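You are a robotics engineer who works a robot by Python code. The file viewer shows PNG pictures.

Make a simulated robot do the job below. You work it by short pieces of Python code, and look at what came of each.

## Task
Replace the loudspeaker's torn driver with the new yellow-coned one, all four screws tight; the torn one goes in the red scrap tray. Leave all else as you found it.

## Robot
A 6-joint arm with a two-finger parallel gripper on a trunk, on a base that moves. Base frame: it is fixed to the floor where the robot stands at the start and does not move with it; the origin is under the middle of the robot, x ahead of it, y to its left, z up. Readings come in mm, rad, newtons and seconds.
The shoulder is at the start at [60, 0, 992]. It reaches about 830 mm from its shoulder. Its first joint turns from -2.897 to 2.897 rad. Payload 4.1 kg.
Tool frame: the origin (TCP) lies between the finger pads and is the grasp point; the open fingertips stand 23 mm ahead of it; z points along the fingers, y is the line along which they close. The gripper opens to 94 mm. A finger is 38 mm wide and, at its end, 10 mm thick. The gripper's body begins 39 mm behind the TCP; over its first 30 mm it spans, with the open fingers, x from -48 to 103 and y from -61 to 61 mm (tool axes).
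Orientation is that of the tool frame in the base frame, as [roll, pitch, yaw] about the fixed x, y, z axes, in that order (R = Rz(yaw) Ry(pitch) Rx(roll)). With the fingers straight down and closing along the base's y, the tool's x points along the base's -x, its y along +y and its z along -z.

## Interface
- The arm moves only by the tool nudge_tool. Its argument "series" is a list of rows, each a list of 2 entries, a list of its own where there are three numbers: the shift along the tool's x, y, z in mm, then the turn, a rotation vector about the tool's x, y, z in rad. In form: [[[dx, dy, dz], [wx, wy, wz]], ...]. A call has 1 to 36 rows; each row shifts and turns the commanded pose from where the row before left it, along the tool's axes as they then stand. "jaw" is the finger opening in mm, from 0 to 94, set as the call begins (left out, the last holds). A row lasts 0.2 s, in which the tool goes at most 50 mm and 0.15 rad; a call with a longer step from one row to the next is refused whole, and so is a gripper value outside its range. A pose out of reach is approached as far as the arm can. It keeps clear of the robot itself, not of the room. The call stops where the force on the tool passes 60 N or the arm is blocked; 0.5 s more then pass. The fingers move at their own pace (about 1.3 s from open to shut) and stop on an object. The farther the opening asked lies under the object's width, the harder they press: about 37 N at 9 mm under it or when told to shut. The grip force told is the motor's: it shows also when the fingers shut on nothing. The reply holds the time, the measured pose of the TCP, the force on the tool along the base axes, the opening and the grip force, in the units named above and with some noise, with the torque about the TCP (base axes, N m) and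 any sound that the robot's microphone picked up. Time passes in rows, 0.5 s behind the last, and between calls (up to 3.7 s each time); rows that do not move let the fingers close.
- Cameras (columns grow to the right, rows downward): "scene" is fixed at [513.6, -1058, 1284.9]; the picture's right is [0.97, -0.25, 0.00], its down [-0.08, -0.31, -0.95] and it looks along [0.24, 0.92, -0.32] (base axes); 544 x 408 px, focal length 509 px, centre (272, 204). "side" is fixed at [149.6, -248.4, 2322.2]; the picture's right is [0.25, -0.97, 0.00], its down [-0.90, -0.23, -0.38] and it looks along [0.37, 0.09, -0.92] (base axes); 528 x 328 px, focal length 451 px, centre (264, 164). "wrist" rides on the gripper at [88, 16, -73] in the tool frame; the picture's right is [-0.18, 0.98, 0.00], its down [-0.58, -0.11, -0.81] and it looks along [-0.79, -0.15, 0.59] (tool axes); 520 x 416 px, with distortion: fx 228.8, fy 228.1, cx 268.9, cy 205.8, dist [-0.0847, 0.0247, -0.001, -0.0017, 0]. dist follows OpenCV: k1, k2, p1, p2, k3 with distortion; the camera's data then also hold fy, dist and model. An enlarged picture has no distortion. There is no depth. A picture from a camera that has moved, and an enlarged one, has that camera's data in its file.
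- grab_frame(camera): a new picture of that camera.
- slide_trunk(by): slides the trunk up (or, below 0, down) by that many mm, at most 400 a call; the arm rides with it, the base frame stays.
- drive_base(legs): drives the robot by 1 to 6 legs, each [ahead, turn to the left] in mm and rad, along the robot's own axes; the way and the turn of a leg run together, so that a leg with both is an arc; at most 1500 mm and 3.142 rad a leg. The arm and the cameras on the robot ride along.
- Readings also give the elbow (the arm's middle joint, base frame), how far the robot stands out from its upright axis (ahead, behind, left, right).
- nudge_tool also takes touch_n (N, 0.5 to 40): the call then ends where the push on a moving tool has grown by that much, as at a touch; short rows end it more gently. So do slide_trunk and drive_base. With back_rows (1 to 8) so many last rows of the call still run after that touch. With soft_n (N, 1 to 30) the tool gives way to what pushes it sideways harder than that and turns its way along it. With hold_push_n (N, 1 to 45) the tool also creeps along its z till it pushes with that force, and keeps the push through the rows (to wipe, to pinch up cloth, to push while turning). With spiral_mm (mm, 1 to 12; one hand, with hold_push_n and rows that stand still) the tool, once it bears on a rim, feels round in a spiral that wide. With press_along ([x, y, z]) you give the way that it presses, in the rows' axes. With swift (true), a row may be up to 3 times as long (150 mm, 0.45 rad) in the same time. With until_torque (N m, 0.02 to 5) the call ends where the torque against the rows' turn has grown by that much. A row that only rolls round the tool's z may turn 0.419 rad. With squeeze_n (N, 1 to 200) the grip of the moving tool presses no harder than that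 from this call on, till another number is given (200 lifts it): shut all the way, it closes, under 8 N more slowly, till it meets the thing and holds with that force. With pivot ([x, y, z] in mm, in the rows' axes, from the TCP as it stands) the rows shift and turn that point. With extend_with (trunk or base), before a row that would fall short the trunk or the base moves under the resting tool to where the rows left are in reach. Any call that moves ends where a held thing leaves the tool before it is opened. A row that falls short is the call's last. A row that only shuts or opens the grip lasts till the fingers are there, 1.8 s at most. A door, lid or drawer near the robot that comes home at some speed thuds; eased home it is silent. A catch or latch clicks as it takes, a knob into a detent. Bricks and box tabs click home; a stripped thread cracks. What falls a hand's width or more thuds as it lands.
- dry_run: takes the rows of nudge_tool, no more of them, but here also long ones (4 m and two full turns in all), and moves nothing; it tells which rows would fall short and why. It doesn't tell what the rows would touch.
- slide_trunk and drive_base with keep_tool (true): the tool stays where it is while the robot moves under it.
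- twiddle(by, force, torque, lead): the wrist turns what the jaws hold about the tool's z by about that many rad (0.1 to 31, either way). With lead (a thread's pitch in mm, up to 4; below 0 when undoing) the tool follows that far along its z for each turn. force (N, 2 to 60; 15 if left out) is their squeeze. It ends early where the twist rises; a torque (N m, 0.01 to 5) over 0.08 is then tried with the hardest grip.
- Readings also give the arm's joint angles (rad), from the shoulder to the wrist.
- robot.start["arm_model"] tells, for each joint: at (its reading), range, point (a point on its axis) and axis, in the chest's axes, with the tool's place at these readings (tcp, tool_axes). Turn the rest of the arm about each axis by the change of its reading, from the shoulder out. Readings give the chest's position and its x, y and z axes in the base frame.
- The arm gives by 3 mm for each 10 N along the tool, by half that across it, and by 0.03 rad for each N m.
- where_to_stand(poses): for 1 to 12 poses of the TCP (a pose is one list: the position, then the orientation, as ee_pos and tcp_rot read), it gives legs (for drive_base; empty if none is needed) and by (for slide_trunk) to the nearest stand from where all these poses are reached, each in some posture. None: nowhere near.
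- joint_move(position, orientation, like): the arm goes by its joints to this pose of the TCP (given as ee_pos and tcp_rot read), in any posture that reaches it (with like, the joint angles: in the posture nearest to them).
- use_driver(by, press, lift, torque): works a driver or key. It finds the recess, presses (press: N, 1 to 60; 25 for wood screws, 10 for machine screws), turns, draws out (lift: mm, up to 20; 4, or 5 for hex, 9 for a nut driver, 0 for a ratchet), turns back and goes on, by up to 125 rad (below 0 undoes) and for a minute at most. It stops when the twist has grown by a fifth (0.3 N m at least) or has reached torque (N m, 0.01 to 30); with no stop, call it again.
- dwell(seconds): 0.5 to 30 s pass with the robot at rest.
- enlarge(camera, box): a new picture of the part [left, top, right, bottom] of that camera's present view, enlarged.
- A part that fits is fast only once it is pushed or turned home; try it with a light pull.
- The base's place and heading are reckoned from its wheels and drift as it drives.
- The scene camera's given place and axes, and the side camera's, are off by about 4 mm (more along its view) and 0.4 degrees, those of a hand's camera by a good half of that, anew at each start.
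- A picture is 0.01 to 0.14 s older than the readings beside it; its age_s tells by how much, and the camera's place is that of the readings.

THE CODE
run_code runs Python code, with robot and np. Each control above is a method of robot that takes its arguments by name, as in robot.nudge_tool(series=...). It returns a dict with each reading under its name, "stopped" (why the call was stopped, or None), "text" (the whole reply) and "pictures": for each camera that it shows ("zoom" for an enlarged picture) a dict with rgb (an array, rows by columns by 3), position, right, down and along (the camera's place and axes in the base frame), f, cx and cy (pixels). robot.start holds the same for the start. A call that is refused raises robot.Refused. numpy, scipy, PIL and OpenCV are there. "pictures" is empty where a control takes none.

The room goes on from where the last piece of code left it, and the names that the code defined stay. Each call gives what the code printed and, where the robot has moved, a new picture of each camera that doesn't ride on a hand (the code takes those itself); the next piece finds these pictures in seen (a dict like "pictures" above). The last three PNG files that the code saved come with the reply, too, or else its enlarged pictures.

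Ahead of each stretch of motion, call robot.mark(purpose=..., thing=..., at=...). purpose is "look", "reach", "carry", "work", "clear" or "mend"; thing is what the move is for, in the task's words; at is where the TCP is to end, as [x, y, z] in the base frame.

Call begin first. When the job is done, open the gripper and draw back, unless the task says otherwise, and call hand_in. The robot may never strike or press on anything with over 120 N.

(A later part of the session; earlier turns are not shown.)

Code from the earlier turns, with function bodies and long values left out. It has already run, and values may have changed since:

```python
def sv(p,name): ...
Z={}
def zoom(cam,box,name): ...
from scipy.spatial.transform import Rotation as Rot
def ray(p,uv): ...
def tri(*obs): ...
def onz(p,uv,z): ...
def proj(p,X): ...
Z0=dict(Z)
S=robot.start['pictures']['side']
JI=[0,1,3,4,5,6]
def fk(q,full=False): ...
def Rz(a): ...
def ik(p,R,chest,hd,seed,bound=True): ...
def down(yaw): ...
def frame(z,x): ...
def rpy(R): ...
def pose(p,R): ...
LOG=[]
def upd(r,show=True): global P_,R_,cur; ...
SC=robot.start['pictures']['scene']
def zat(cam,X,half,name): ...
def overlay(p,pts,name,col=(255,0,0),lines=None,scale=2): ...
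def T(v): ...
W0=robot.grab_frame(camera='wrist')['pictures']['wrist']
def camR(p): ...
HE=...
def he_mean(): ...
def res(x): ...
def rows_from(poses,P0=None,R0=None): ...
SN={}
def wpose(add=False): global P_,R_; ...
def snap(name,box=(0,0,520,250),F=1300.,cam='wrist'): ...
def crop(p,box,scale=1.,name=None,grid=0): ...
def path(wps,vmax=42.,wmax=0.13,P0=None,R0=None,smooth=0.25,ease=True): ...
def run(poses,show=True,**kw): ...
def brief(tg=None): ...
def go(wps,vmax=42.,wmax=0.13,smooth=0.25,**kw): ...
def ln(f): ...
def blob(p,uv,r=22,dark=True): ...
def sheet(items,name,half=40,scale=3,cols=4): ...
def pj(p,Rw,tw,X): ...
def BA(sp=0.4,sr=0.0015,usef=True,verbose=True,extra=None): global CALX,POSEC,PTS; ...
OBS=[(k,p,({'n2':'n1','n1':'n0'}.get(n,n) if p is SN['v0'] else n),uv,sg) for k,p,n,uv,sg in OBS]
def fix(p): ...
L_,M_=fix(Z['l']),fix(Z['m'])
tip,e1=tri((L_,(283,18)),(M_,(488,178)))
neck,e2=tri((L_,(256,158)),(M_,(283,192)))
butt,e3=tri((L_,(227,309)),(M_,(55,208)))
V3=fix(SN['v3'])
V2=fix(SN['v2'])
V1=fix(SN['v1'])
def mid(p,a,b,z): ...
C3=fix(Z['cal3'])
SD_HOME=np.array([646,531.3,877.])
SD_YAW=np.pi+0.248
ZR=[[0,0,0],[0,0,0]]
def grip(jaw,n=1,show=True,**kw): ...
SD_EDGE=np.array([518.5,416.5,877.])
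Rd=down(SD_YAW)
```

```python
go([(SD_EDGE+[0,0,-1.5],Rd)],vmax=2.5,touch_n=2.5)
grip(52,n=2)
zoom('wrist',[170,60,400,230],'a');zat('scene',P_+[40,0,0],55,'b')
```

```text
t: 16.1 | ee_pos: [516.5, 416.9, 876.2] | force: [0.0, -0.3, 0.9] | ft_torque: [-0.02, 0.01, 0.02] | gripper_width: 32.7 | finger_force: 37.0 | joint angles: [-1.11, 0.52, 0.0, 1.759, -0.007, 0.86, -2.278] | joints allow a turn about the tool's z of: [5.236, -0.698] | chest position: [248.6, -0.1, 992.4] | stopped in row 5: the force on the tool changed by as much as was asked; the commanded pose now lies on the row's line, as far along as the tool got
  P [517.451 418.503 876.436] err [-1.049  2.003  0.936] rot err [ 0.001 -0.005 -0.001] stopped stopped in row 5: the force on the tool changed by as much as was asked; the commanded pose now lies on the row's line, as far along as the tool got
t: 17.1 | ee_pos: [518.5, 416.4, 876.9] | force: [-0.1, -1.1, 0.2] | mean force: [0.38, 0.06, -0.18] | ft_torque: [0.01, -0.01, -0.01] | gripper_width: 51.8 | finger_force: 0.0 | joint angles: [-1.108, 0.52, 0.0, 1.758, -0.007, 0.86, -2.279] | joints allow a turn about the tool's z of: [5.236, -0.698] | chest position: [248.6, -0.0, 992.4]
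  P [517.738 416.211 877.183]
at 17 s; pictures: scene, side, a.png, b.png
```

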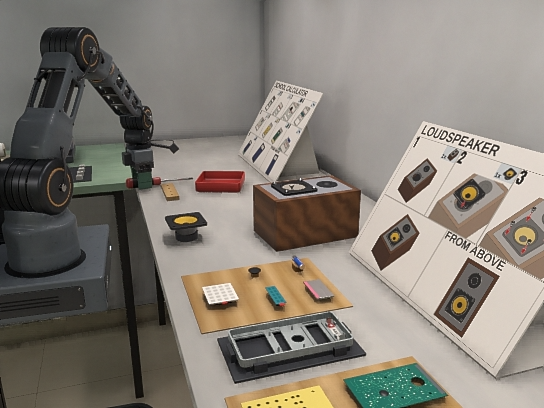

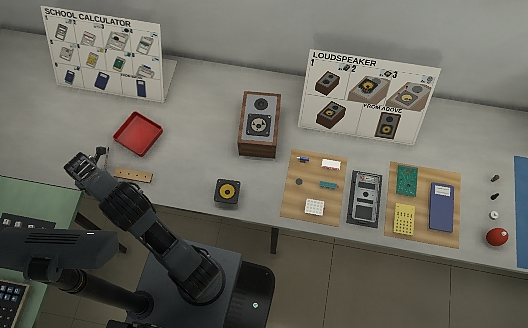

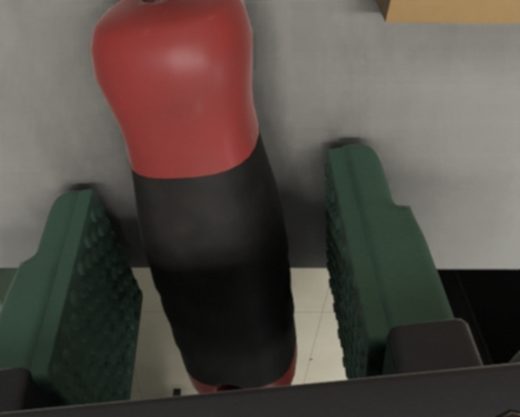

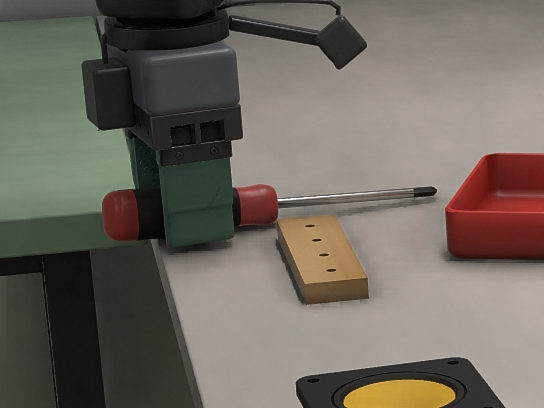

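```python
Rc0,tc0=he_mean()
for h in HE: print(h[1],Rot.from_matrix(h[0]@Rc0.T).as_rotvec()*1e3)
for r in LOG:
    p,R=fk(np.array(r['joint angles']));Cx=np.array(r['chest axes']).T
    print(r['t'],np.array(r['ee_pos']),Cx@p+np.array(r['chest position'])-np.array(r['ee_pos']))
snap('v4',box=(100,0,520,250));crop(SN['v4'],[0,0,4000,2000],0.4,'a')
sh=SD_EDGE-SD_HOME
p=fix(zat('scene',neck+sh,45,'e1'));overlay(p,[tip+sh,neck+sh,butt+sh],'b.png')
```

```text
[ 86.938  17.391 -72.077] [-0.83   0.48  -1.061]
[ 87.039  17.691 -71.777] [0.151 0.341 2.255]
[ 86.656  16.038 -72.286] [-1.194 -0.418  0.007]
[ 88.1    15.779 -72.024] [2.527 0.133 2.261]
[ 88.651  15.809 -72.468] [-0.375 -0.855 -2.463]
[ 86.918  14.954 -72.054] [ 0.145 -0.778 -0.781]
[ 86.799  14.857 -72.128] [-0.031  0.486 -0.78 ]
[ 87.399  15.723 -74.432] [-0.071 -0.186 -0.17 ]
[ 88.798  14.51  -72.666] [-1.335 -0.315  0.649]
[ 86.515  15.947 -72.843] [1.012 1.113 0.084]
1.9 [ 546.2 -310.3 1182.9] [ 0.27   0.376 -0.186]
3.5 [ 558.1 -166.4 1145.6] [1.118 0.028 0.11 ]
6.5 [ 594.   172.7 1062.2] [-0.257  0.074  0.21 ]
9.3 [635.5 522.5 959.5] [ 0.078 -0.508  0.419]
10.7 [645.7 530.4 876.9] [-1.287  0.57   0.004]
12.0 [645.5 530.4 876.9] [-1.277  0.359 -0.049]
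14.4 [517.8 416.1 881.4] [ 0.772 -0.065  1.723]
16.1 [516.5 416.9 876.2] [0.716 0.101 0.533]
17.1 [518.5 416.4 876.9] [-0.327  0.628  0.072]
at 17 s; pictures: a.png, e1.png, b.png
```

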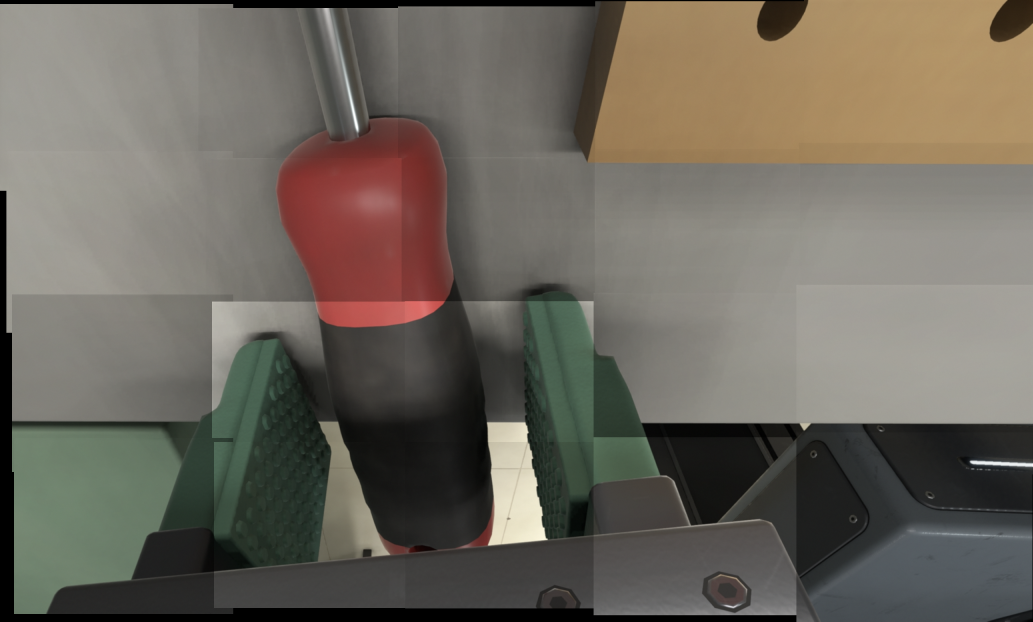

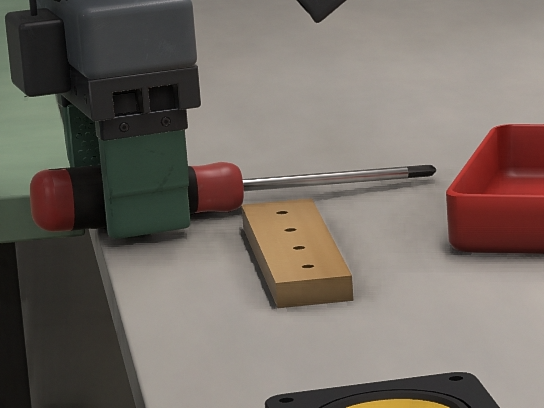

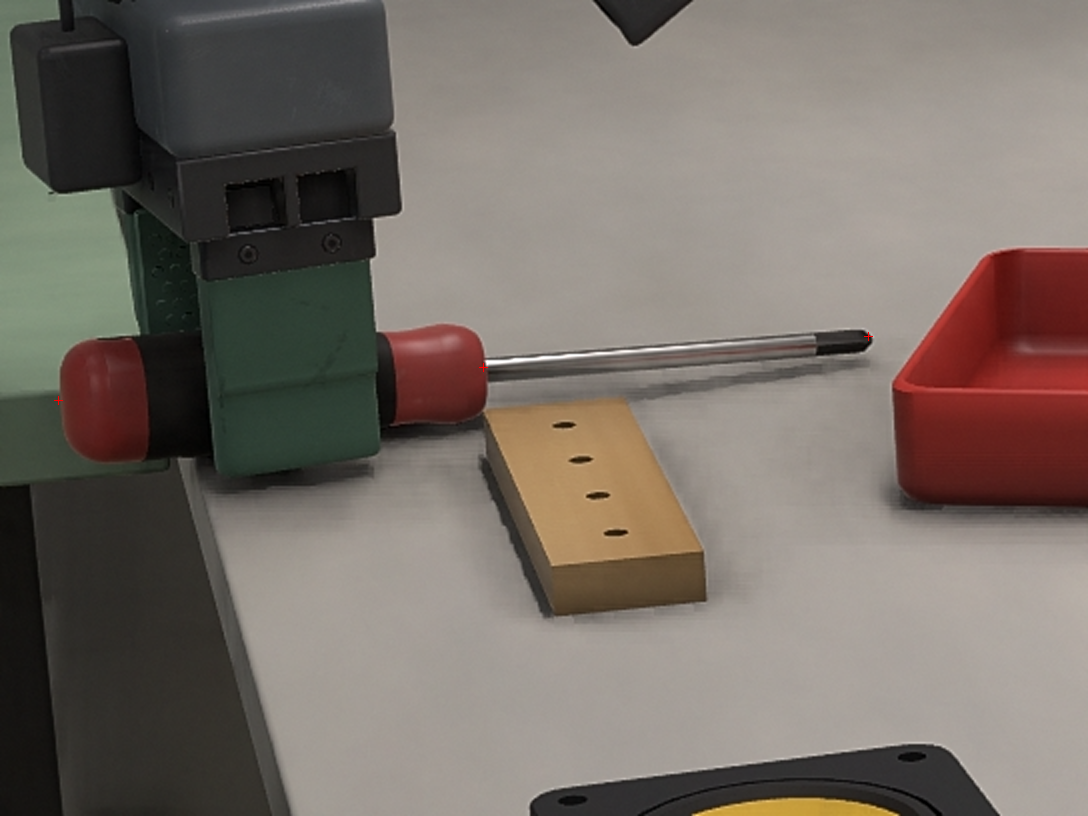

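```python
HE0=(Rot.from_matrix([h[0] for h in HE]).mean().as_matrix(),np.array([87.7,15.9,-72.7]))
def he_mean(): return HE0
_=BA(0.6,0.001,verbose=False)
def wpose(add=False):
    global P_,R_,EST
    p=robot.grab_frame(camera='wrist')['pictures']['wrist']
    Rc,tc=HE0;R1=camR(p)@Rc.T
    R2=Rot.from_euler('xyz',cur['tcp_rot']).as_matrix()
    a,b=fk(np.array(cur['joint angles']));Cx=np.array(cur['chest axes']).T;R3=Cx@b
    R_=Rot.from_matrix([R1,R2,R3]).mean(weights=[2,1,1]).as_matrix()
    EST=np.array([p['position']-R_@tc,cur['ee_pos'],Cx@a+np.array(cur['chest position'])]);P_=EST.mean(0)
    return p
def fused(p):
    Rc,tc=HE0;R=R_@Rc;p.update(position=P_+R_@tc,right=R[:,0],down=R[:,1],along=R[:,2],P=P_.copy(),R=R_.copy(),w=cur['gripper_width']);return p
_snap=snap
def snap(name,**k): return fused(_snap(name,**k))
def zoom(cam,box,name):
    p=robot.enlarge(camera=cam,box=box)['pictures']['zoom']
    if cam=='wrist': fused(p)
    Z[name]=p;sv(p,name+'.png');return p
def zat(cam,X,half,name):
    p={'scene':SC,'side':S}.get(cam)
    if p is None: p=fused(dict(W0))
    H,W=p['rgb'].shape[:2]
    u,v=proj(fix(p),X);hw=half;hh=half*H/W
    u=min(max(u,hw),W-hw);v=min(max(v,hh),H-hh)
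    return fix(zoom(cam,[int(round(u-hw)),int(round(v-hh)),int(round(u+hw)),int(round(v+hh))],name))
wpose();print(P_,EST)
dh=np.array([np.cos(0.248),np.sin(0.248),0]);B0=P_-48*dh;B0[2]=0
def hp(s,z,th): 
    zz=dh*np.cos(th)+np.array([0,0,-np.sin(th)]);xx=dh*np.sin(th)+np.array([0,0,np.cos(th)])
    return B0+s*dh+[0,0,z],frame(zz,xx)
D=np.pi/180
ps=path([hp(40,886,82*D),hp(24,889,45*D),hp(23,882,16*D),hp(24,877,0.086)],vmax=12,wmax=0.12)
print(len(ps),robot.dry_run(series=rows_from(ps))['text'])
robot.mark(purpose='reach',thing='screwdriver',at=list(hp(30,872.3,0.086)[0]))
run(ps)
zoom('wrist',[150,0,400,220],'a');zat('scene',P_+[20,0,0],70,'b');zat('side',P_+[60,15,0],50,'c')
```

```text
cost 26.606806059850047 dof 78 he tool [-5.608 -0.301 -0.875] rot mrad [-4.061 -2.009 -0.671] sd [0.24  0.469 0.925] [2.399 1.583 1.266] fing [-0.504  0.649 -0.004]
[518.03  416.51  876.946] [[517.417 416.101 876.968]
 [518.5   416.4   876.9  ]
 [518.173 417.028 876.972]]
14 every row is in reach
t: 20.2 | ee_pos: [494.9, 412.1, 877.2] | force: [0.1, -0.2, -0.2] | ft_torque: [0.01, -0.01, -0.02] | gripper_width: 51.8 | finger_force: 0.1 | joint angles: [-1.529, 0.723, 0.0, 2.115, -1.824, 1.401, -0.291] | joints allow a turn about the tool's z of: [3.316, -2.618] | chest position: [248.6, 0.1, 992.4]
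  P [495.312 411.543 876.294] err [ 0.547  0.925 -0.706] rot err [0.002 0.002 0.001] stopped None
at 20 s; pictures: scene, side, a.png, b.png, c.png
```

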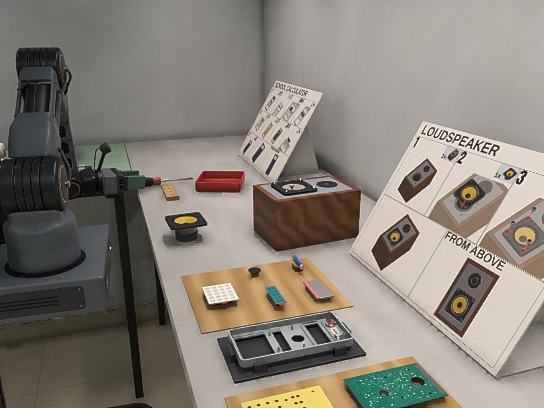

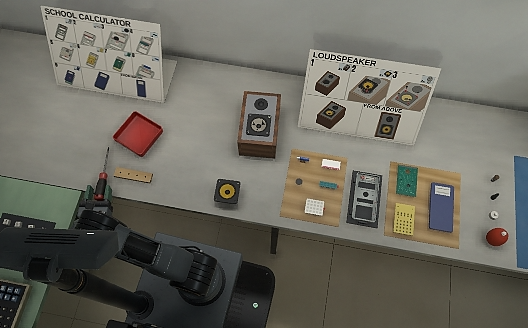

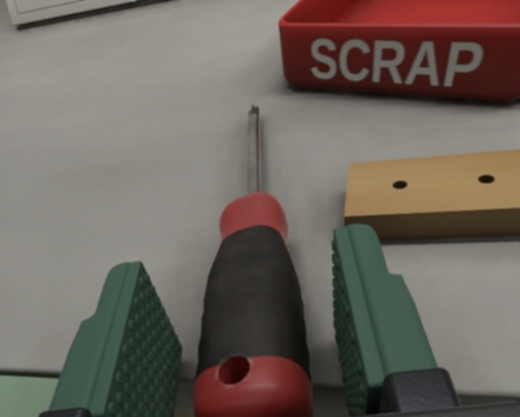

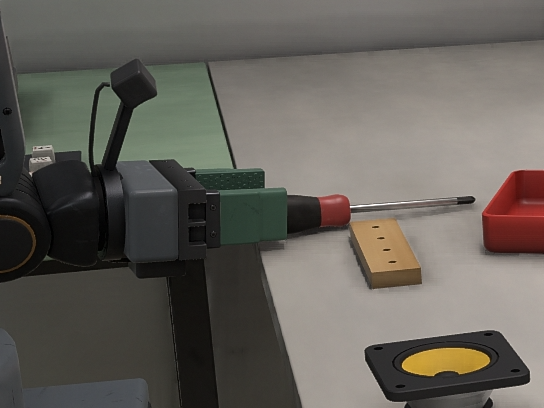

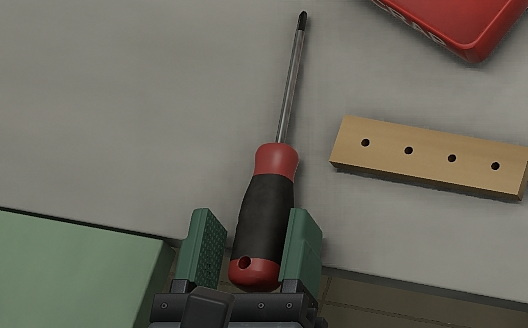

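```python
tE=tip+sh
zat('wrist',tE,22,'a');zat('scene',tE,22,'b');zat('side',tE,22,'c')
for k in 'abc': print(Z[k]['f'],proj(fix(Z[k]),tE))
```

```text
2459.8 [256.676 207.656]
6289.3 [271.419 207.656]
5407.0 [267.572 161.496]
at 20 s; pictures: a.png, b.png, c.png
```

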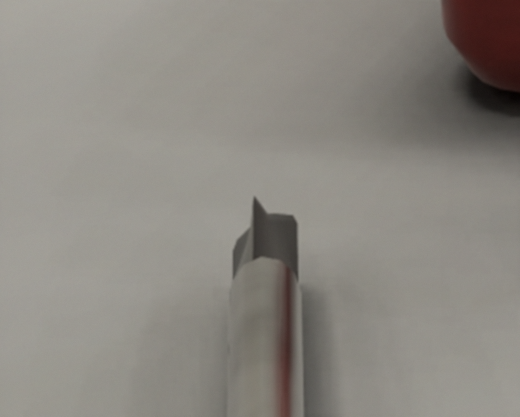

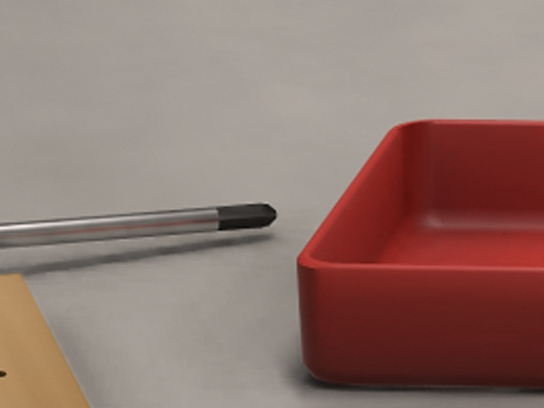

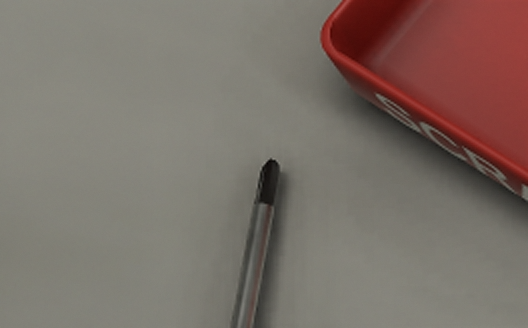

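```python
a_,b_,c_=[fix(Z[k]) for k in 'abc']
t1,e=tri((b_,(277,214)),(c_,(271.5,159.5)));print(t1,e,R_.T@(t1-P_),proj(a_,t1))
t2,e=tri((b_,(218,219.5)),(c_,(264.5,206)));print(t2,e,R_.T@(t2-P_),proj(a_,t2))
t3,e=tri((b_,(277,214)),(c_,(271.5,159.5)),(a_,(264,222)));print(t3,e,R_.T@(t3-P_))
Pg,Rg=hp(30,872.3,0.088);print(Rg.T@(t1-Pg))
```

```text
[672.241 453.82  855.38 ] [0.101 0.101] [ -4.876   2.65  183.025] [264.387 219.836]
[657.255 449.836 856.165] [0.093 0.093] [ -5.453   2.818 167.51 ] [268.898 297.754]
[672.245 453.88  855.289] [0.099 0.129 0.077] [ -4.964   2.593 183.051]
[ -1.33    1.685 177.455]
at 20 s; pictures: none, as the robot has not moved
```

```python
Pg,Rg=hp(30,872.3,0.094);Rg=Rz(-0.005)@Rg;Pg=Pg+Rg[:,1]*0.6
go([(Pg,Rg)],vmax=4,touch_n=4)
grip(0,squeeze_n=200)
GB=(P_.copy(),R_.copy())
zat('wrist',t1,22,'a');zat('scene',t1,22,'b');zat('side',t1,22,'c')
```

```text
t: 21.2 | ee_pos: [499.2, 412.6, 872.3] | force: [0.3, 0.1, -0.4] | ft_torque: [0.0, -0.04, -0.01] | gripper_width: 51.8 | finger_force: 0.0 | joint angles: [-1.515, 0.733, 0.0, 2.107, -1.827, 1.396, -0.298] | joints allow a turn about the tool's z of: [3.316, -2.618] | chest position: [248.6, -0.0, 992.4]
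  P [500.503 412.001 872.42 ] err [-0.222  0.493  0.12 ] rot err [-0.005 -0.002 -0.004] stopped None
t: 22.1 | ee_pos: [498.7, 412.3, 872.0] | force: [0.4, -0.3, 1.6] | mean force: [-0.09, 0.06, 0.4] | ft_torque: [-0.02, -0.03, -0.04] | gripper_width: 32.8 | finger_force: 37.2 | joint angles: [-1.517, 0.735, 0.0, 2.107, -1.826, 1.398, -0.298] | joints allow a turn about the tool's z of: [3.316, -2.618] | chest position: [248.6, -0.1, 992.4]
  P [499.982 411.741 872.084]
at 22 s; pictures: scene, side, a.png, b.png, c.png
```

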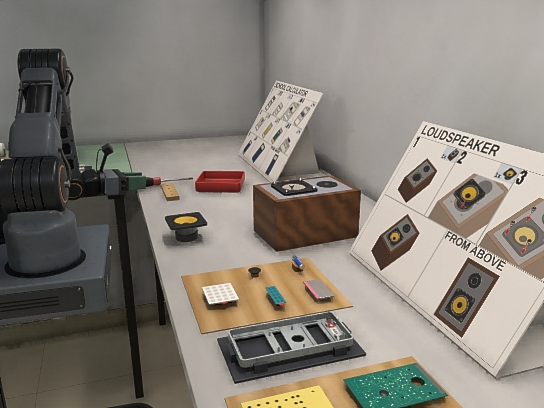

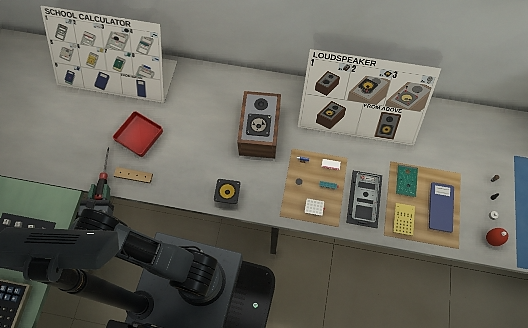

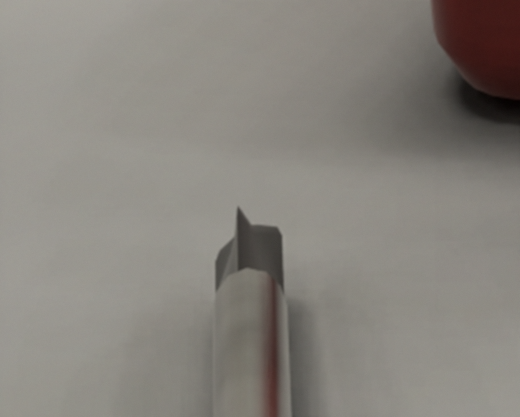

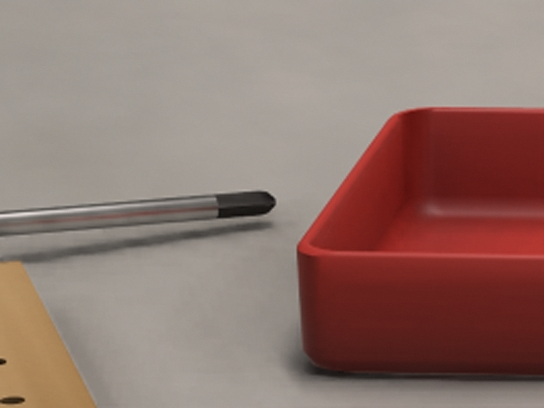

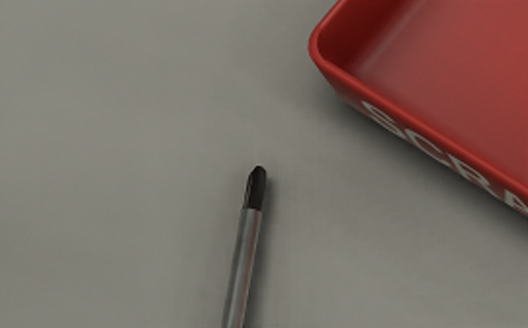

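```python
a_,b_,c_=[fix(Z[k]) for k in 'abc']
t1,e=tri((b_,(276.5,202.5)),(c_,(259,166)),(a_,(249,231)));TIP=R_.T@(t1-P_);print(t1,e,TIP)
robot.mark(purpose='carry',thing='screwdriver',at=list(PTS['s3']+[0,0,TIP[2]+6]))
upd(robot.slide_trunk(by=135),False);wpose();brief()
def check(ps,tipv=None):
    q=np.array(cur['joint angles']);ch=np.array(cur['chest position']);qs=[]
    for p,R in ps:
        q,e=ik(p,R,ch,0,q);qs.append(np.r_[q[JI],e,p+R@tipv if tipv is not None else p])
    print(np.round(np.array(qs),2));print(robot.dry_run(series=rows_from(ps)[:36])['text'])
ps=path([([610,330,1130],down(2.4)),(PTS['s3']+[0,0,TIP[2]+30],down(0))],vmax=42,wmax=0.145,smooth=0.4)
print(len(ps));check(ps,TIP)
```

```text
[672.169 454.59  854.576] [0.349 0.358 0.381] [ -1.211  -0.976 178.293]
t: 24.4 | ee_pos: [500.6, 412.4, 1005.7] | force: [-0.2, -0.2, -0.5] | ft_torque: [0.01, 0.06, -0.03] | gripper_width: 32.8 | finger_force: 36.8 | joint angles: [-1.515, 0.737, 0.0, 2.105, -1.827, 1.395, -0.297] | chest position: [249.0, 0.7, 1126.9]
30
[[ -1.5    0.7    2.11  -1.79   1.34  -0.31   0.   677.16 446.77 982.91]
 [ -1.47   0.61   2.12  -1.7    1.23  -0.34   0.   683.73 429.94 973.33]
 [ -1.44   0.53   2.12  -1.59   1.12  -0.4    0.   687.26 413.99 963.93]
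 [ -1.39   0.46   2.11  -1.47   1.03  -0.48   0.   688.15 398.7  955.41]
 [ -1.34   0.41   2.09  -1.34   0.96  -0.57   0.   687.22 383.58 948.42]
 [ -1.29   0.36   2.07  -1.2    0.91  -0.67   0.   684.95 368.72 943.04]
 [ -1.23   0.31   2.05  -1.05   0.88  -0.77   0.   681.82 354.21 939.25]
 [ -1.18   0.28   2.03  -0.9    0.86  -0.87   0.   678.26 340.07 936.98]
 [ -1.11   0.26   2.    -0.76   0.86  -0.95   0.   674.64 326.28 936.12]
 [ -1.05   0.24   1.98  -0.63   0.88  -1.02   0.   671.31 312.8  936.5 ]
 [ -0.99   0.22   1.95  -0.52   0.9   -1.08   0.   668.54 299.55 937.97]
 [ -0.93   0.21   1.93  -0.41   0.93  -1.11   0.   666.6  286.44 940.35]
 [ -0.86   0.2    1.91  -0.33   0.96  -1.13   0.   665.66 273.35 943.45]
 [ -0.8    0.19   1.89  -0.25   1.    -1.14   0.   665.89 260.13 947.09]
 [ -0.73   0.19   1.87  -0.19   1.03  -1.13   0.   667.41 246.65 951.09]
 [ -0.67   0.18   1.86  -0.14   1.06  -1.11   0.   670.28 232.73 955.3 ]
 [ -0.61   0.18   1.84  -0.1    1.09  -1.07   0.   674.57 218.19 959.58]
 [ -0.54   0.18   1.82  -0.06   1.12  -1.03   0.   680.26 202.85 963.78]
 [ -0.48   0.19   1.81  -0.04   1.14  -0.98   0.   687.32 186.5  967.8 ]
 [ -0.42   0.19   1.79  -0.02   1.16  -0.91   0.   695.7  168.95 971.55]
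 [ -0.36   0.2    1.77  -0.     1.18  -0.84   0.   705.29 149.99 974.98]
 [ -0.31   0.21   1.75   0.     1.19  -0.76   0.   715.93 129.42 978.02]
 [ -0.25   0.22   1.72   0.     1.2   -0.67   0.   727.13 107.78 980.83]
 [ -0.2    0.23   1.69   0.     1.22  -0.59   0.   738.31  86.11 983.64]
 [ -0.14   0.26   1.66   0.     1.23  -0.5    0.   749.46  64.44 986.45]
 [ -0.09   0.28   1.61   0.     1.25  -0.4    0.   760.58  42.77 989.25]
 [ -0.05   0.31   1.57   0.     1.27  -0.31   0.   771.66  21.11 992.06]
 [  0.     0.34   1.51   0.     1.29  -0.21   0.   782.72  -0.54 994.87]
 [  0.05   0.38   1.45   0.     1.31  -0.12   0.   793.75 -22.18 997.67]
 [  0.07   0.4    1.42   0.     1.33  -0.07   0.   799.25 -32.99 999.08]]
every row is in reach
at 24 s; pictures: scene, side
```

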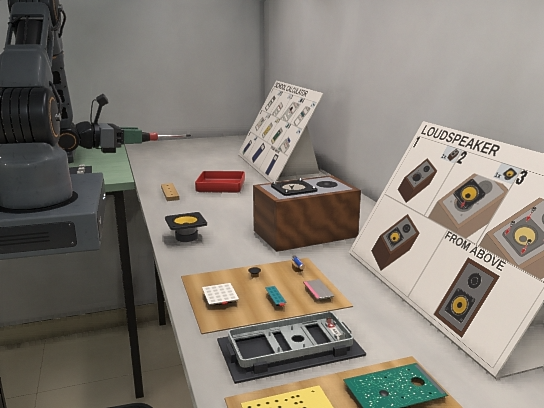

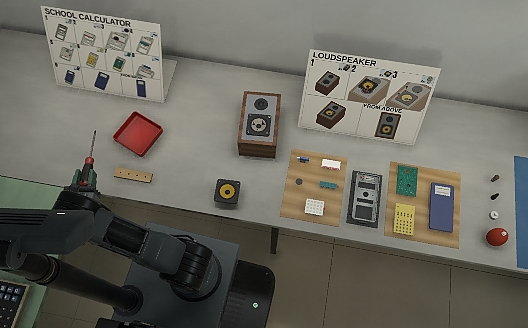

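```python
ps=path([([610,330,1135],down(2.4)),(PTS['s3']+[0,0,22]-down(0)@TIP,down(0))],vmax=42,wmax=0.145,smooth=0.4)
run(ps)
snap('v5',box=(60,0,480,200))
zat('scene',PTS['s3']+[20,-20,10],35,'b');zat('wrist',PTS['s3'],30,'c');crop(SN['v5'],[0,0,4000,2000],0.5,'a');
```

```text
t: 30.9 | ee_pos: [798.3, -31.5, 1168.4] | force: [0.2, 0.4, 0.0] | ft_torque: [0.02, 0.0, 0.0] | gripper_width: 32.8 | finger_force: 36.9 | joint angles: [0.063, 0.405, 0.0, 1.433, -0.005, 1.304, -0.066] | joints allow a turn about the tool's z of: [2.967, -2.793] | chest position: [249.1, 0.6, 1126.9]
  P [ 798.749  -31.883 1168.613] err [ 1.92  -0.842 -0.755] rot err [-0.005  0.     0.004] stopped None
at 31 s; pictures: scene, side, b.png, c.png, a.png
```

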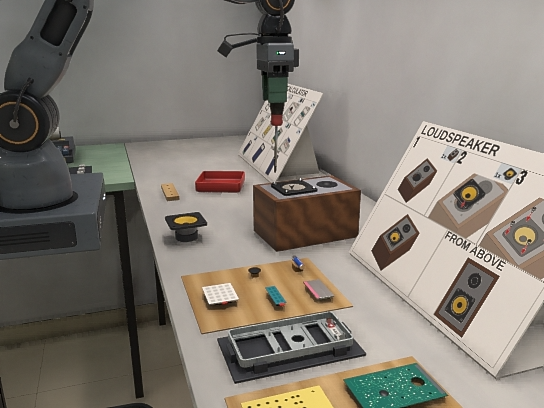

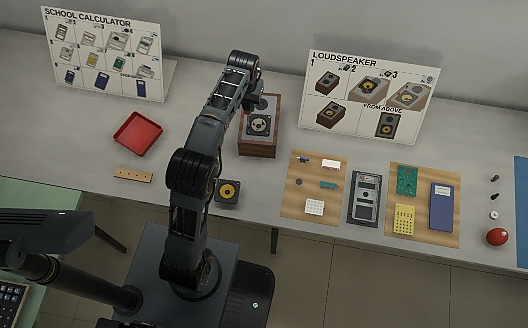

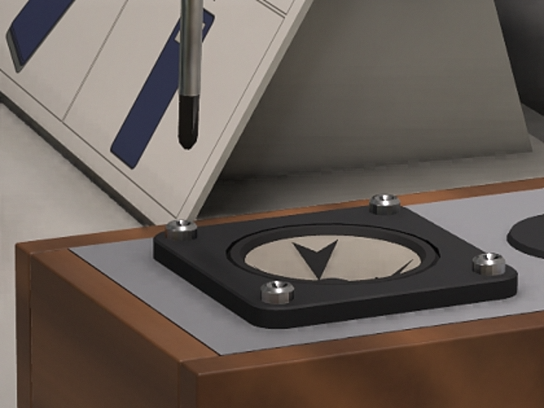

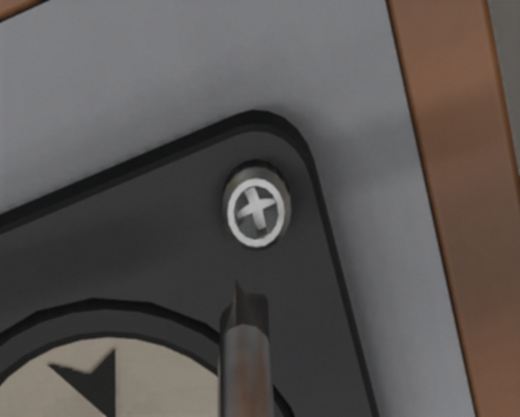

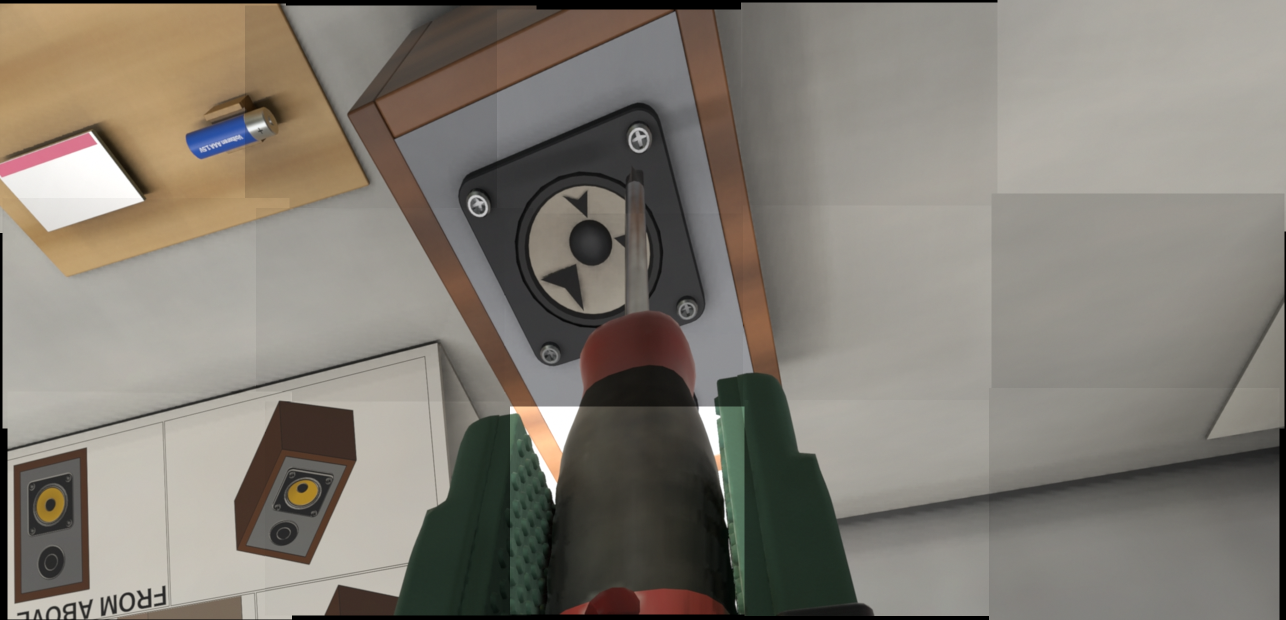

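```python
b_,c_=fix(Z['b']),fix(Z['c'])
tp,e=tri((b_,(188,149.5)),(c_,(244.5,300)));print(tp,e,R_.T@(tp-P_))
sc,e=tri((b_,(181.5,226)),(c_,(256,212.5)));print(sc,e)
V5=SN['v5'];c5=[(687,310.5),(549.5,356),(477.5,207),(639,139.5)]
sheet([(V5,np.array(uv)*2) for uv in c5]+[(V5,np.array([368,183.5])*2)]+[(Z['b'],uv) for uv in [(384.5,199.5),(489,258.5),(277.5,287),(181.5,225.5)]],'a.png',half=36,scale=3,cols=5)
```

```text
[799.631 -33.679 991.561] [0.306 0.306] [ -0.928  -0.91  177.059]
[798.058 -32.07  968.881] [0.16 0.16]
at 31 s; pictures: a.png
```

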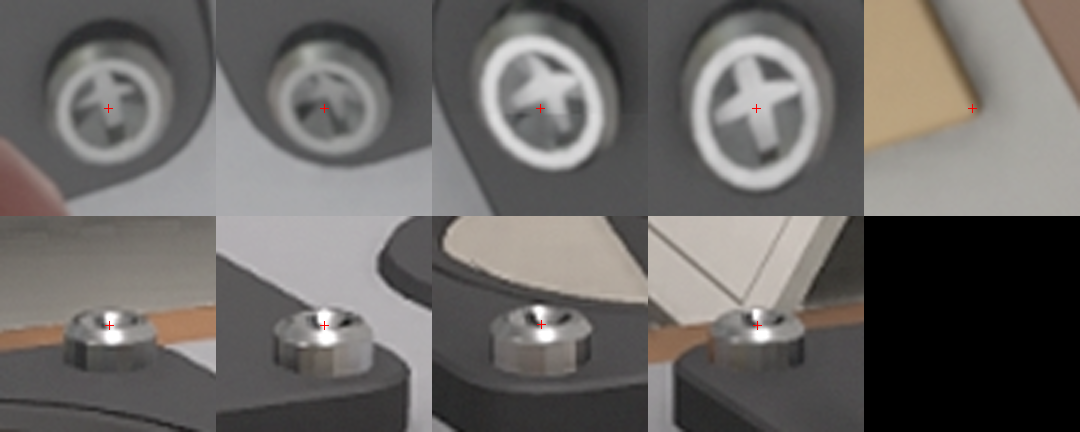

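```python
OBS=[o for o in OBS if not(o[0]=='scene' and o[2][0]=='s')]
for i,(uv,e) in enumerate(zip(c5,[(1,2),(1,-2),(3,-6),(0,5)])): OBS.append(('w',V5,'s%d'%i,np.array(uv)*2+np.array(e)/3,0.8))
OBS.append(('w',V5,'m1',np.array([368,183.5])*2+[2,0.5],1.2))
for i,uv in enumerate([(384.9,197.6),(488.8,256.6),(277.6,285.1),(181.8,223.6)]): OBS.append(('scene',Z['b'],'s%d'%i,uv,0.7))
_=BA(0.5,0.001)
zoom('side',[380,68,440,112],'a');zoom('scene',[474,195,544,270],'b')
```

```text
cost 26.726516391301228 dof 88 he tool [-5.507 -0.282 -0.914] rot mrad [-4.435 -1.998 -0.847] sd [0.222 0.435 0.783] [2.152 1.363 1.1  ] fing [-0.481  0.676 -0.004]
scene [ 5.035  3.903 -4.198 -0.005  0.006  0.004] side [ 0.959 -0.928  6.972  0.002  0.001  0.005]
[[-0.369  0.073  0.012  0.006  0.317  0.519]
 [ 0.432 -0.268 -0.05  -0.52  -0.478 -0.217]
 [-0.158  0.209  0.2    0.428  0.189  0.081]
 [-0.068  0.02  -0.069  0.108  0.138 -0.074]
 [ 0.134 -0.009 -0.06  -0.069 -0.129  0.005]]
b0 [589.43  375.096 861.823] [0.462 0.48  0.954]
b1 [591.172 345.159 861.753] [0.437 0.48  0.943]
b2 [592.963 315.234 861.734] [0.417 0.483 0.936]
b3 [594.746 285.302 861.701] [0.4   0.485 0.935]
c0 [756.271  -5.094 958.879] [0.687 0.667 1.115]
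m0 [ 573.371 -196.722  852.888] [0.798 0.5   2.28 ]
m1 [ 826.26  -181.525  852.72 ] [0.896 0.581 1.36 ]
n0 [631.702  27.119 893.535] [0.448 0.579 0.976]
n1 [638.798 -36.589 893.698] [0.49  0.509 1.002]
n2 [575.444 -43.616 893.476] [0.487 0.559 1.076]
n3 [568.228  19.91  893.412] [0.442 0.619 1.036]
s0 [861.09  -22.605 969.589] [0.7   0.524 1.206]
s1 [870.46  -85.959 969.655] [0.73  0.519 1.183]
s2 [807.456 -95.264 969.402] [0.625 0.476 1.065]
s3 [798.023 -32.031 969.333] [0.577 0.467 1.074]
fing res [ 0.367 -1.144 -0.352 -0.267  0.034 -0.087 -1.111  1.713  0.257 -0.158 -0.226  0.076  0.494  0.754]
at 31 s; pictures: a.png, b.png
```

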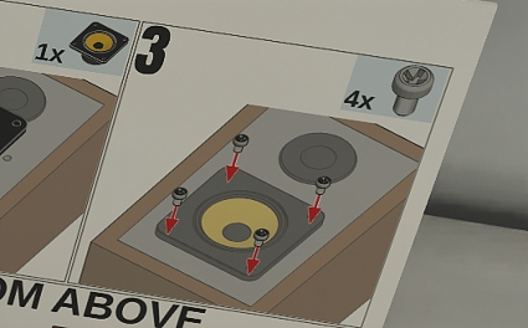

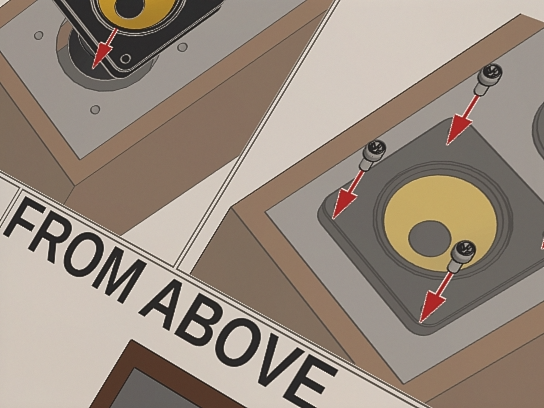

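```python
TIP=np.array([-1.0,-0.95,177.5])
def rel(d,vmax=10,**kw): return go([(P_+np.array(d,float),R_)],vmax=vmax,**kw)
robot.mark(purpose='work',thing='screw',at=list(PTS['s3']+[0,0,TIP[2]]))
rel([-1.6,1.65,-16.5])
b_=zat('scene',PTS['s3']+[0,0,3],22,'b');c_=zat('wrist',PTS['s3'],22,'c')
print(T(TIP),proj(b_,T(TIP)),proj(c_,T(TIP)),proj(b_,PTS['s3']),proj(c_,PTS['s3']))
```

```text
t: 31.8 | ee_pos: [798.1, -29.6, 1153.0] | force: [0.4, 0.1, -1.0] | ft_torque: [-0.03, 0.04, 0.02] | gripper_width: 32.8 | finger_force: 37.5 | joint angles: [0.061, 0.41, 0.0, 1.473, 0.003, 1.257, -0.068] | joints allow a turn about the tool's z of: [2.967, -2.793] | chest position: [249.3, 0.6, 1126.9]
  P [ 798.259  -29.511 1153.065] err [1.111 0.722 0.952] rot err [ 0.007 -0.002  0.   ] stopped None
[799.518 -30.159 975.565] [282.257 179.588] [284.214 249.702] [276.892 216.888] [260.633 207.507]
at 32 s; pictures: scene, side, b.png, c.png
```

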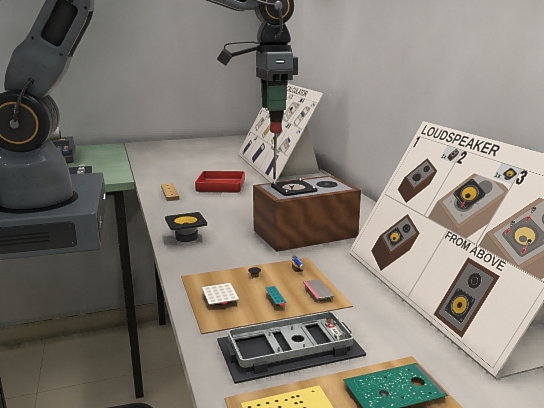

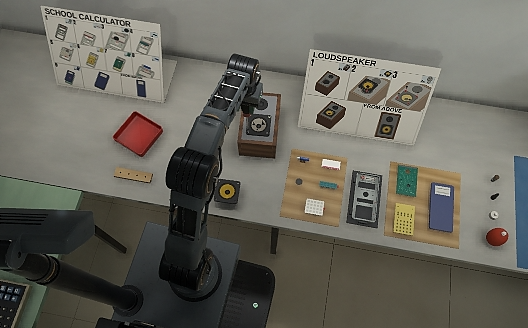

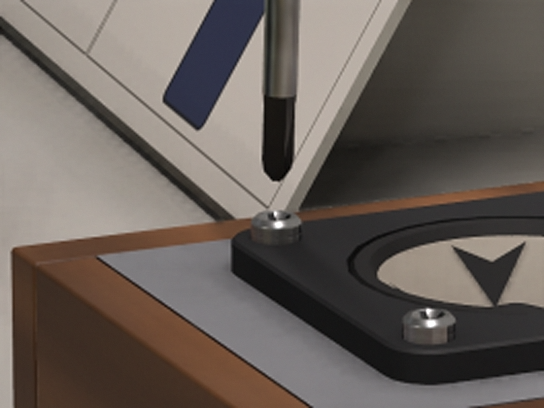

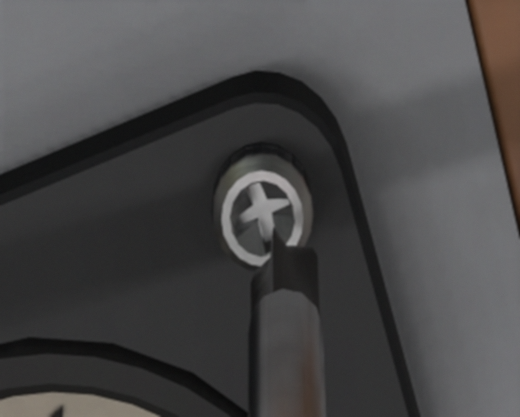

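```python
tp,e=tri((b_,(277.5,181)),(c_,(285,253)));sc,e2=tri((b_,(276.5,216)),(c_,(263,218)));print(tp,sc,e,e2,sc-tp)
TIPPIX=np.array([(285-c_['cx'])/c_['f'],(253-c_['cy'])/c_['f']])
d=sc-tp;rel([d[0],d[1],-1])
b_=zat('scene',PTS['s3']+[0,0,3],22,'b');c_=zat('wrist',PTS['s3'],22,'c')
```

```text
[799.222 -30.042 975.49 ] [798.371 -31.889 969.561] [0.558 0.558] [0.388 0.388] [-0.851 -1.847 -5.929]
t: 32.3 | ee_pos: [795.8, -31.6, 1152.1] | force: [0.4, -0.1, -0.7] | ft_torque: [0.0, 0.0, -0.01] | gripper_width: 32.8 | finger_force: 36.7 | joint angles: [0.066, 0.408, 0.0, 1.478, 0.003, 1.253, -0.073] | joints allow a turn about the tool's z of: [2.967, -2.793] | chest position: [249.1, 0.5, 1126.9]
  P [ 797.062  -31.535 1151.588] err [-0.346 -0.177 -0.477] rot err [ 0.001 -0.001 -0.   ] stopped None
at 32 s; pictures: scene, side, b.png, c.png
```

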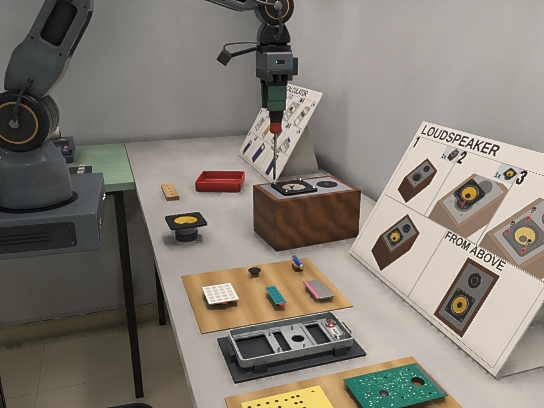

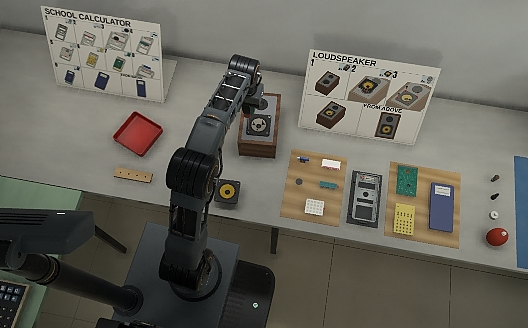

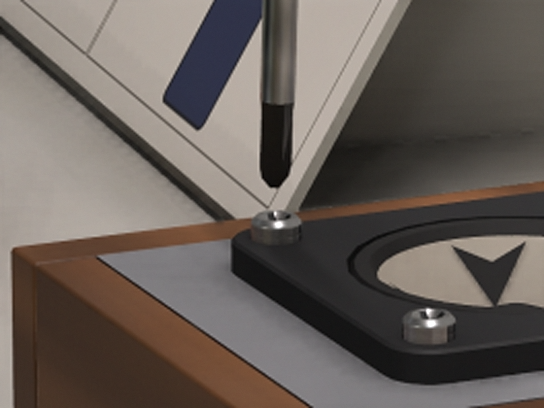

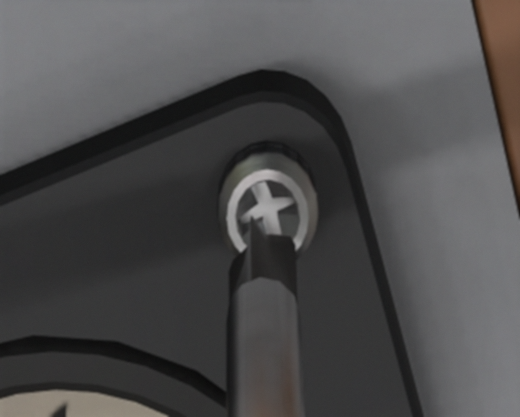

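```python
HOV={'s3':(P_.copy(),R_.copy())}
upd(robot.use_driver(by=-19,press=10,lift=4));wpose();print(P_,T(TIP))
b_=zat('scene',PTS['s3']+[0,0,3],22,'b');c_=zat('wrist',PTS['s3'],22,'c')
```

```text
t: 91.5
ee_pos: [798.6, -31.3, 1150.9]
tcp_rot: [3.137, -0.002, -0.901]
force: [-0.1, -0.2, -0.6]
ft_torque: [-0.01, 0.0, -0.01]
gripper_width: 32.4
finger_force: 36.9
joint angles: [0.063, 0.419, 0.0, 1.468, -0.005, 1.258, -2.304]
elbow: [466.4, -9.7, 1398.1]
trunk travel left (down, up): [-557.0, 33.0]
robot x, y, heading: [247.4, 1.5, 0.004]
stands out: [613.0, 255.0, 292.0, 268.0]
chest position: [249.1, 0.6, 1126.9]
chest axes: [[1.0, -0.0006, 0.0], [0.0006, 1.0, -0.0001], [0.0, 0.0001, 1.0]]
turned: -11.606
[ 798.611  -31.653 1150.453] [798.06  -30.973 972.95 ]
at 92 s; pictures: scene, side, b.png, c.png
```

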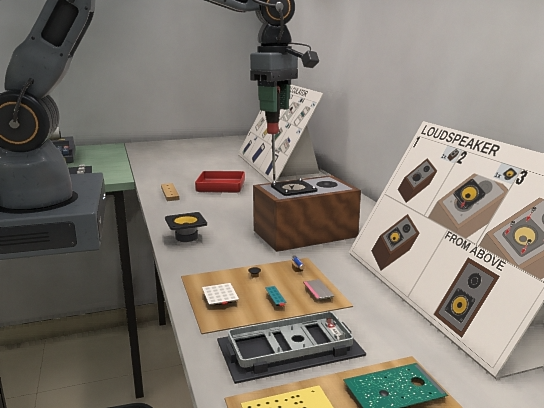

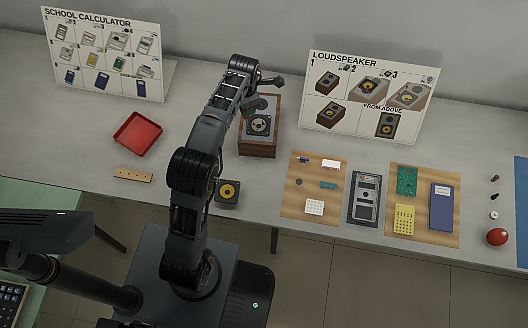

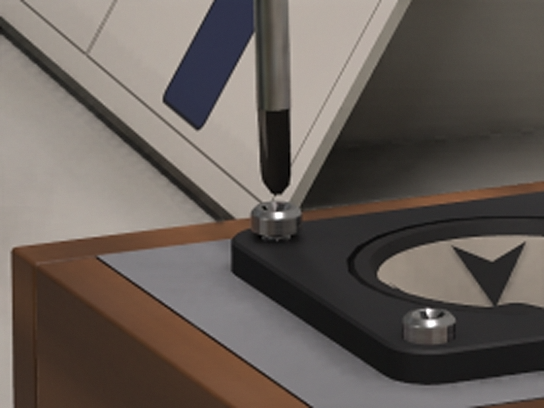

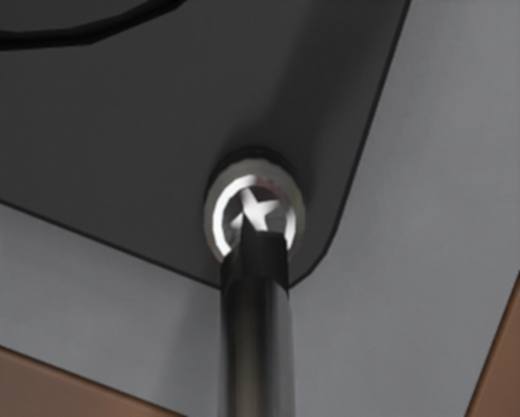

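```python
tp,e=tri((b_,(275.5,195)),(c_,(254,238)));print(tp,e,R_.T@(tp-P_),TIPPIX*c_['f']+[c_['cx'],c_['cy']])
TIP=(TIP+R_.T@(tp-P_))/2
def hover(n,h=5.0,yaw=0.,bias=(0,0,0)):
    R=down(yaw);tg=PTS[n]+[0,0,h]-R@TIP+np.array(bias)
    robot.mark(purpose='work',thing='screw',at=list(tg))
    up=P_+[0,0,14];Rm=lambda u:R_@Rot.from_rotvec(u*Rot.from_matrix(R_.T@R).as_rotvec()).as_matrix()
    go([(up,Rm(0.12)),(np.r_[tg[:2],up[2]],Rm(0.92)),(tg,R)],vmax=10,wmax=0.145)
def look(n):
    global b_,c_
    b_=zat('scene',PTS[n]+[0,0,3],22,'b');c_=zat('wrist',PTS[n],22,'c')
    print('tip',T(TIP),proj(b_,T(TIP)),TIPPIX*c_['f']+[c_['cx'],c_['cy']],'screw',PTS[n],proj(b_,PTS[n]),proj(c_,PTS[n]))
hover('s2');look('s2')
```

```text
[797.91  -31.213 973.164] [0.081 0.081] [ -0.904  -0.682 177.287] [251.4 241.4]
t: 95.3 | ee_pos: [804.4, -96.1, 1152.9] | force: [0.1, 0.5, -1.3] | ft_torque: [-0.03, -0.02, -0.01] | gripper_width: 32.4 | finger_force: 37.1 | joint angles: [0.19, 0.459, 0.0, 1.4, 0.0, 1.276, -0.194] | joints allow a turn about the tool's z of: [3.142, -2.793] | chest position: [248.9, 0.6, 1126.9]
  P [ 804.828  -95.392 1152.804] err [-1.676 -0.944  1.009] rot err [-0.001 -0.007  0.004] stopped None
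tip [807.056 -96.456 975.424] [268.891 183.298] [240.8 241.4] screw [807.456 -95.264 969.402] [268.877 215.39 ] [255.497 213.019]
at 95 s; pictures: scene, side, b.png, c.png
```

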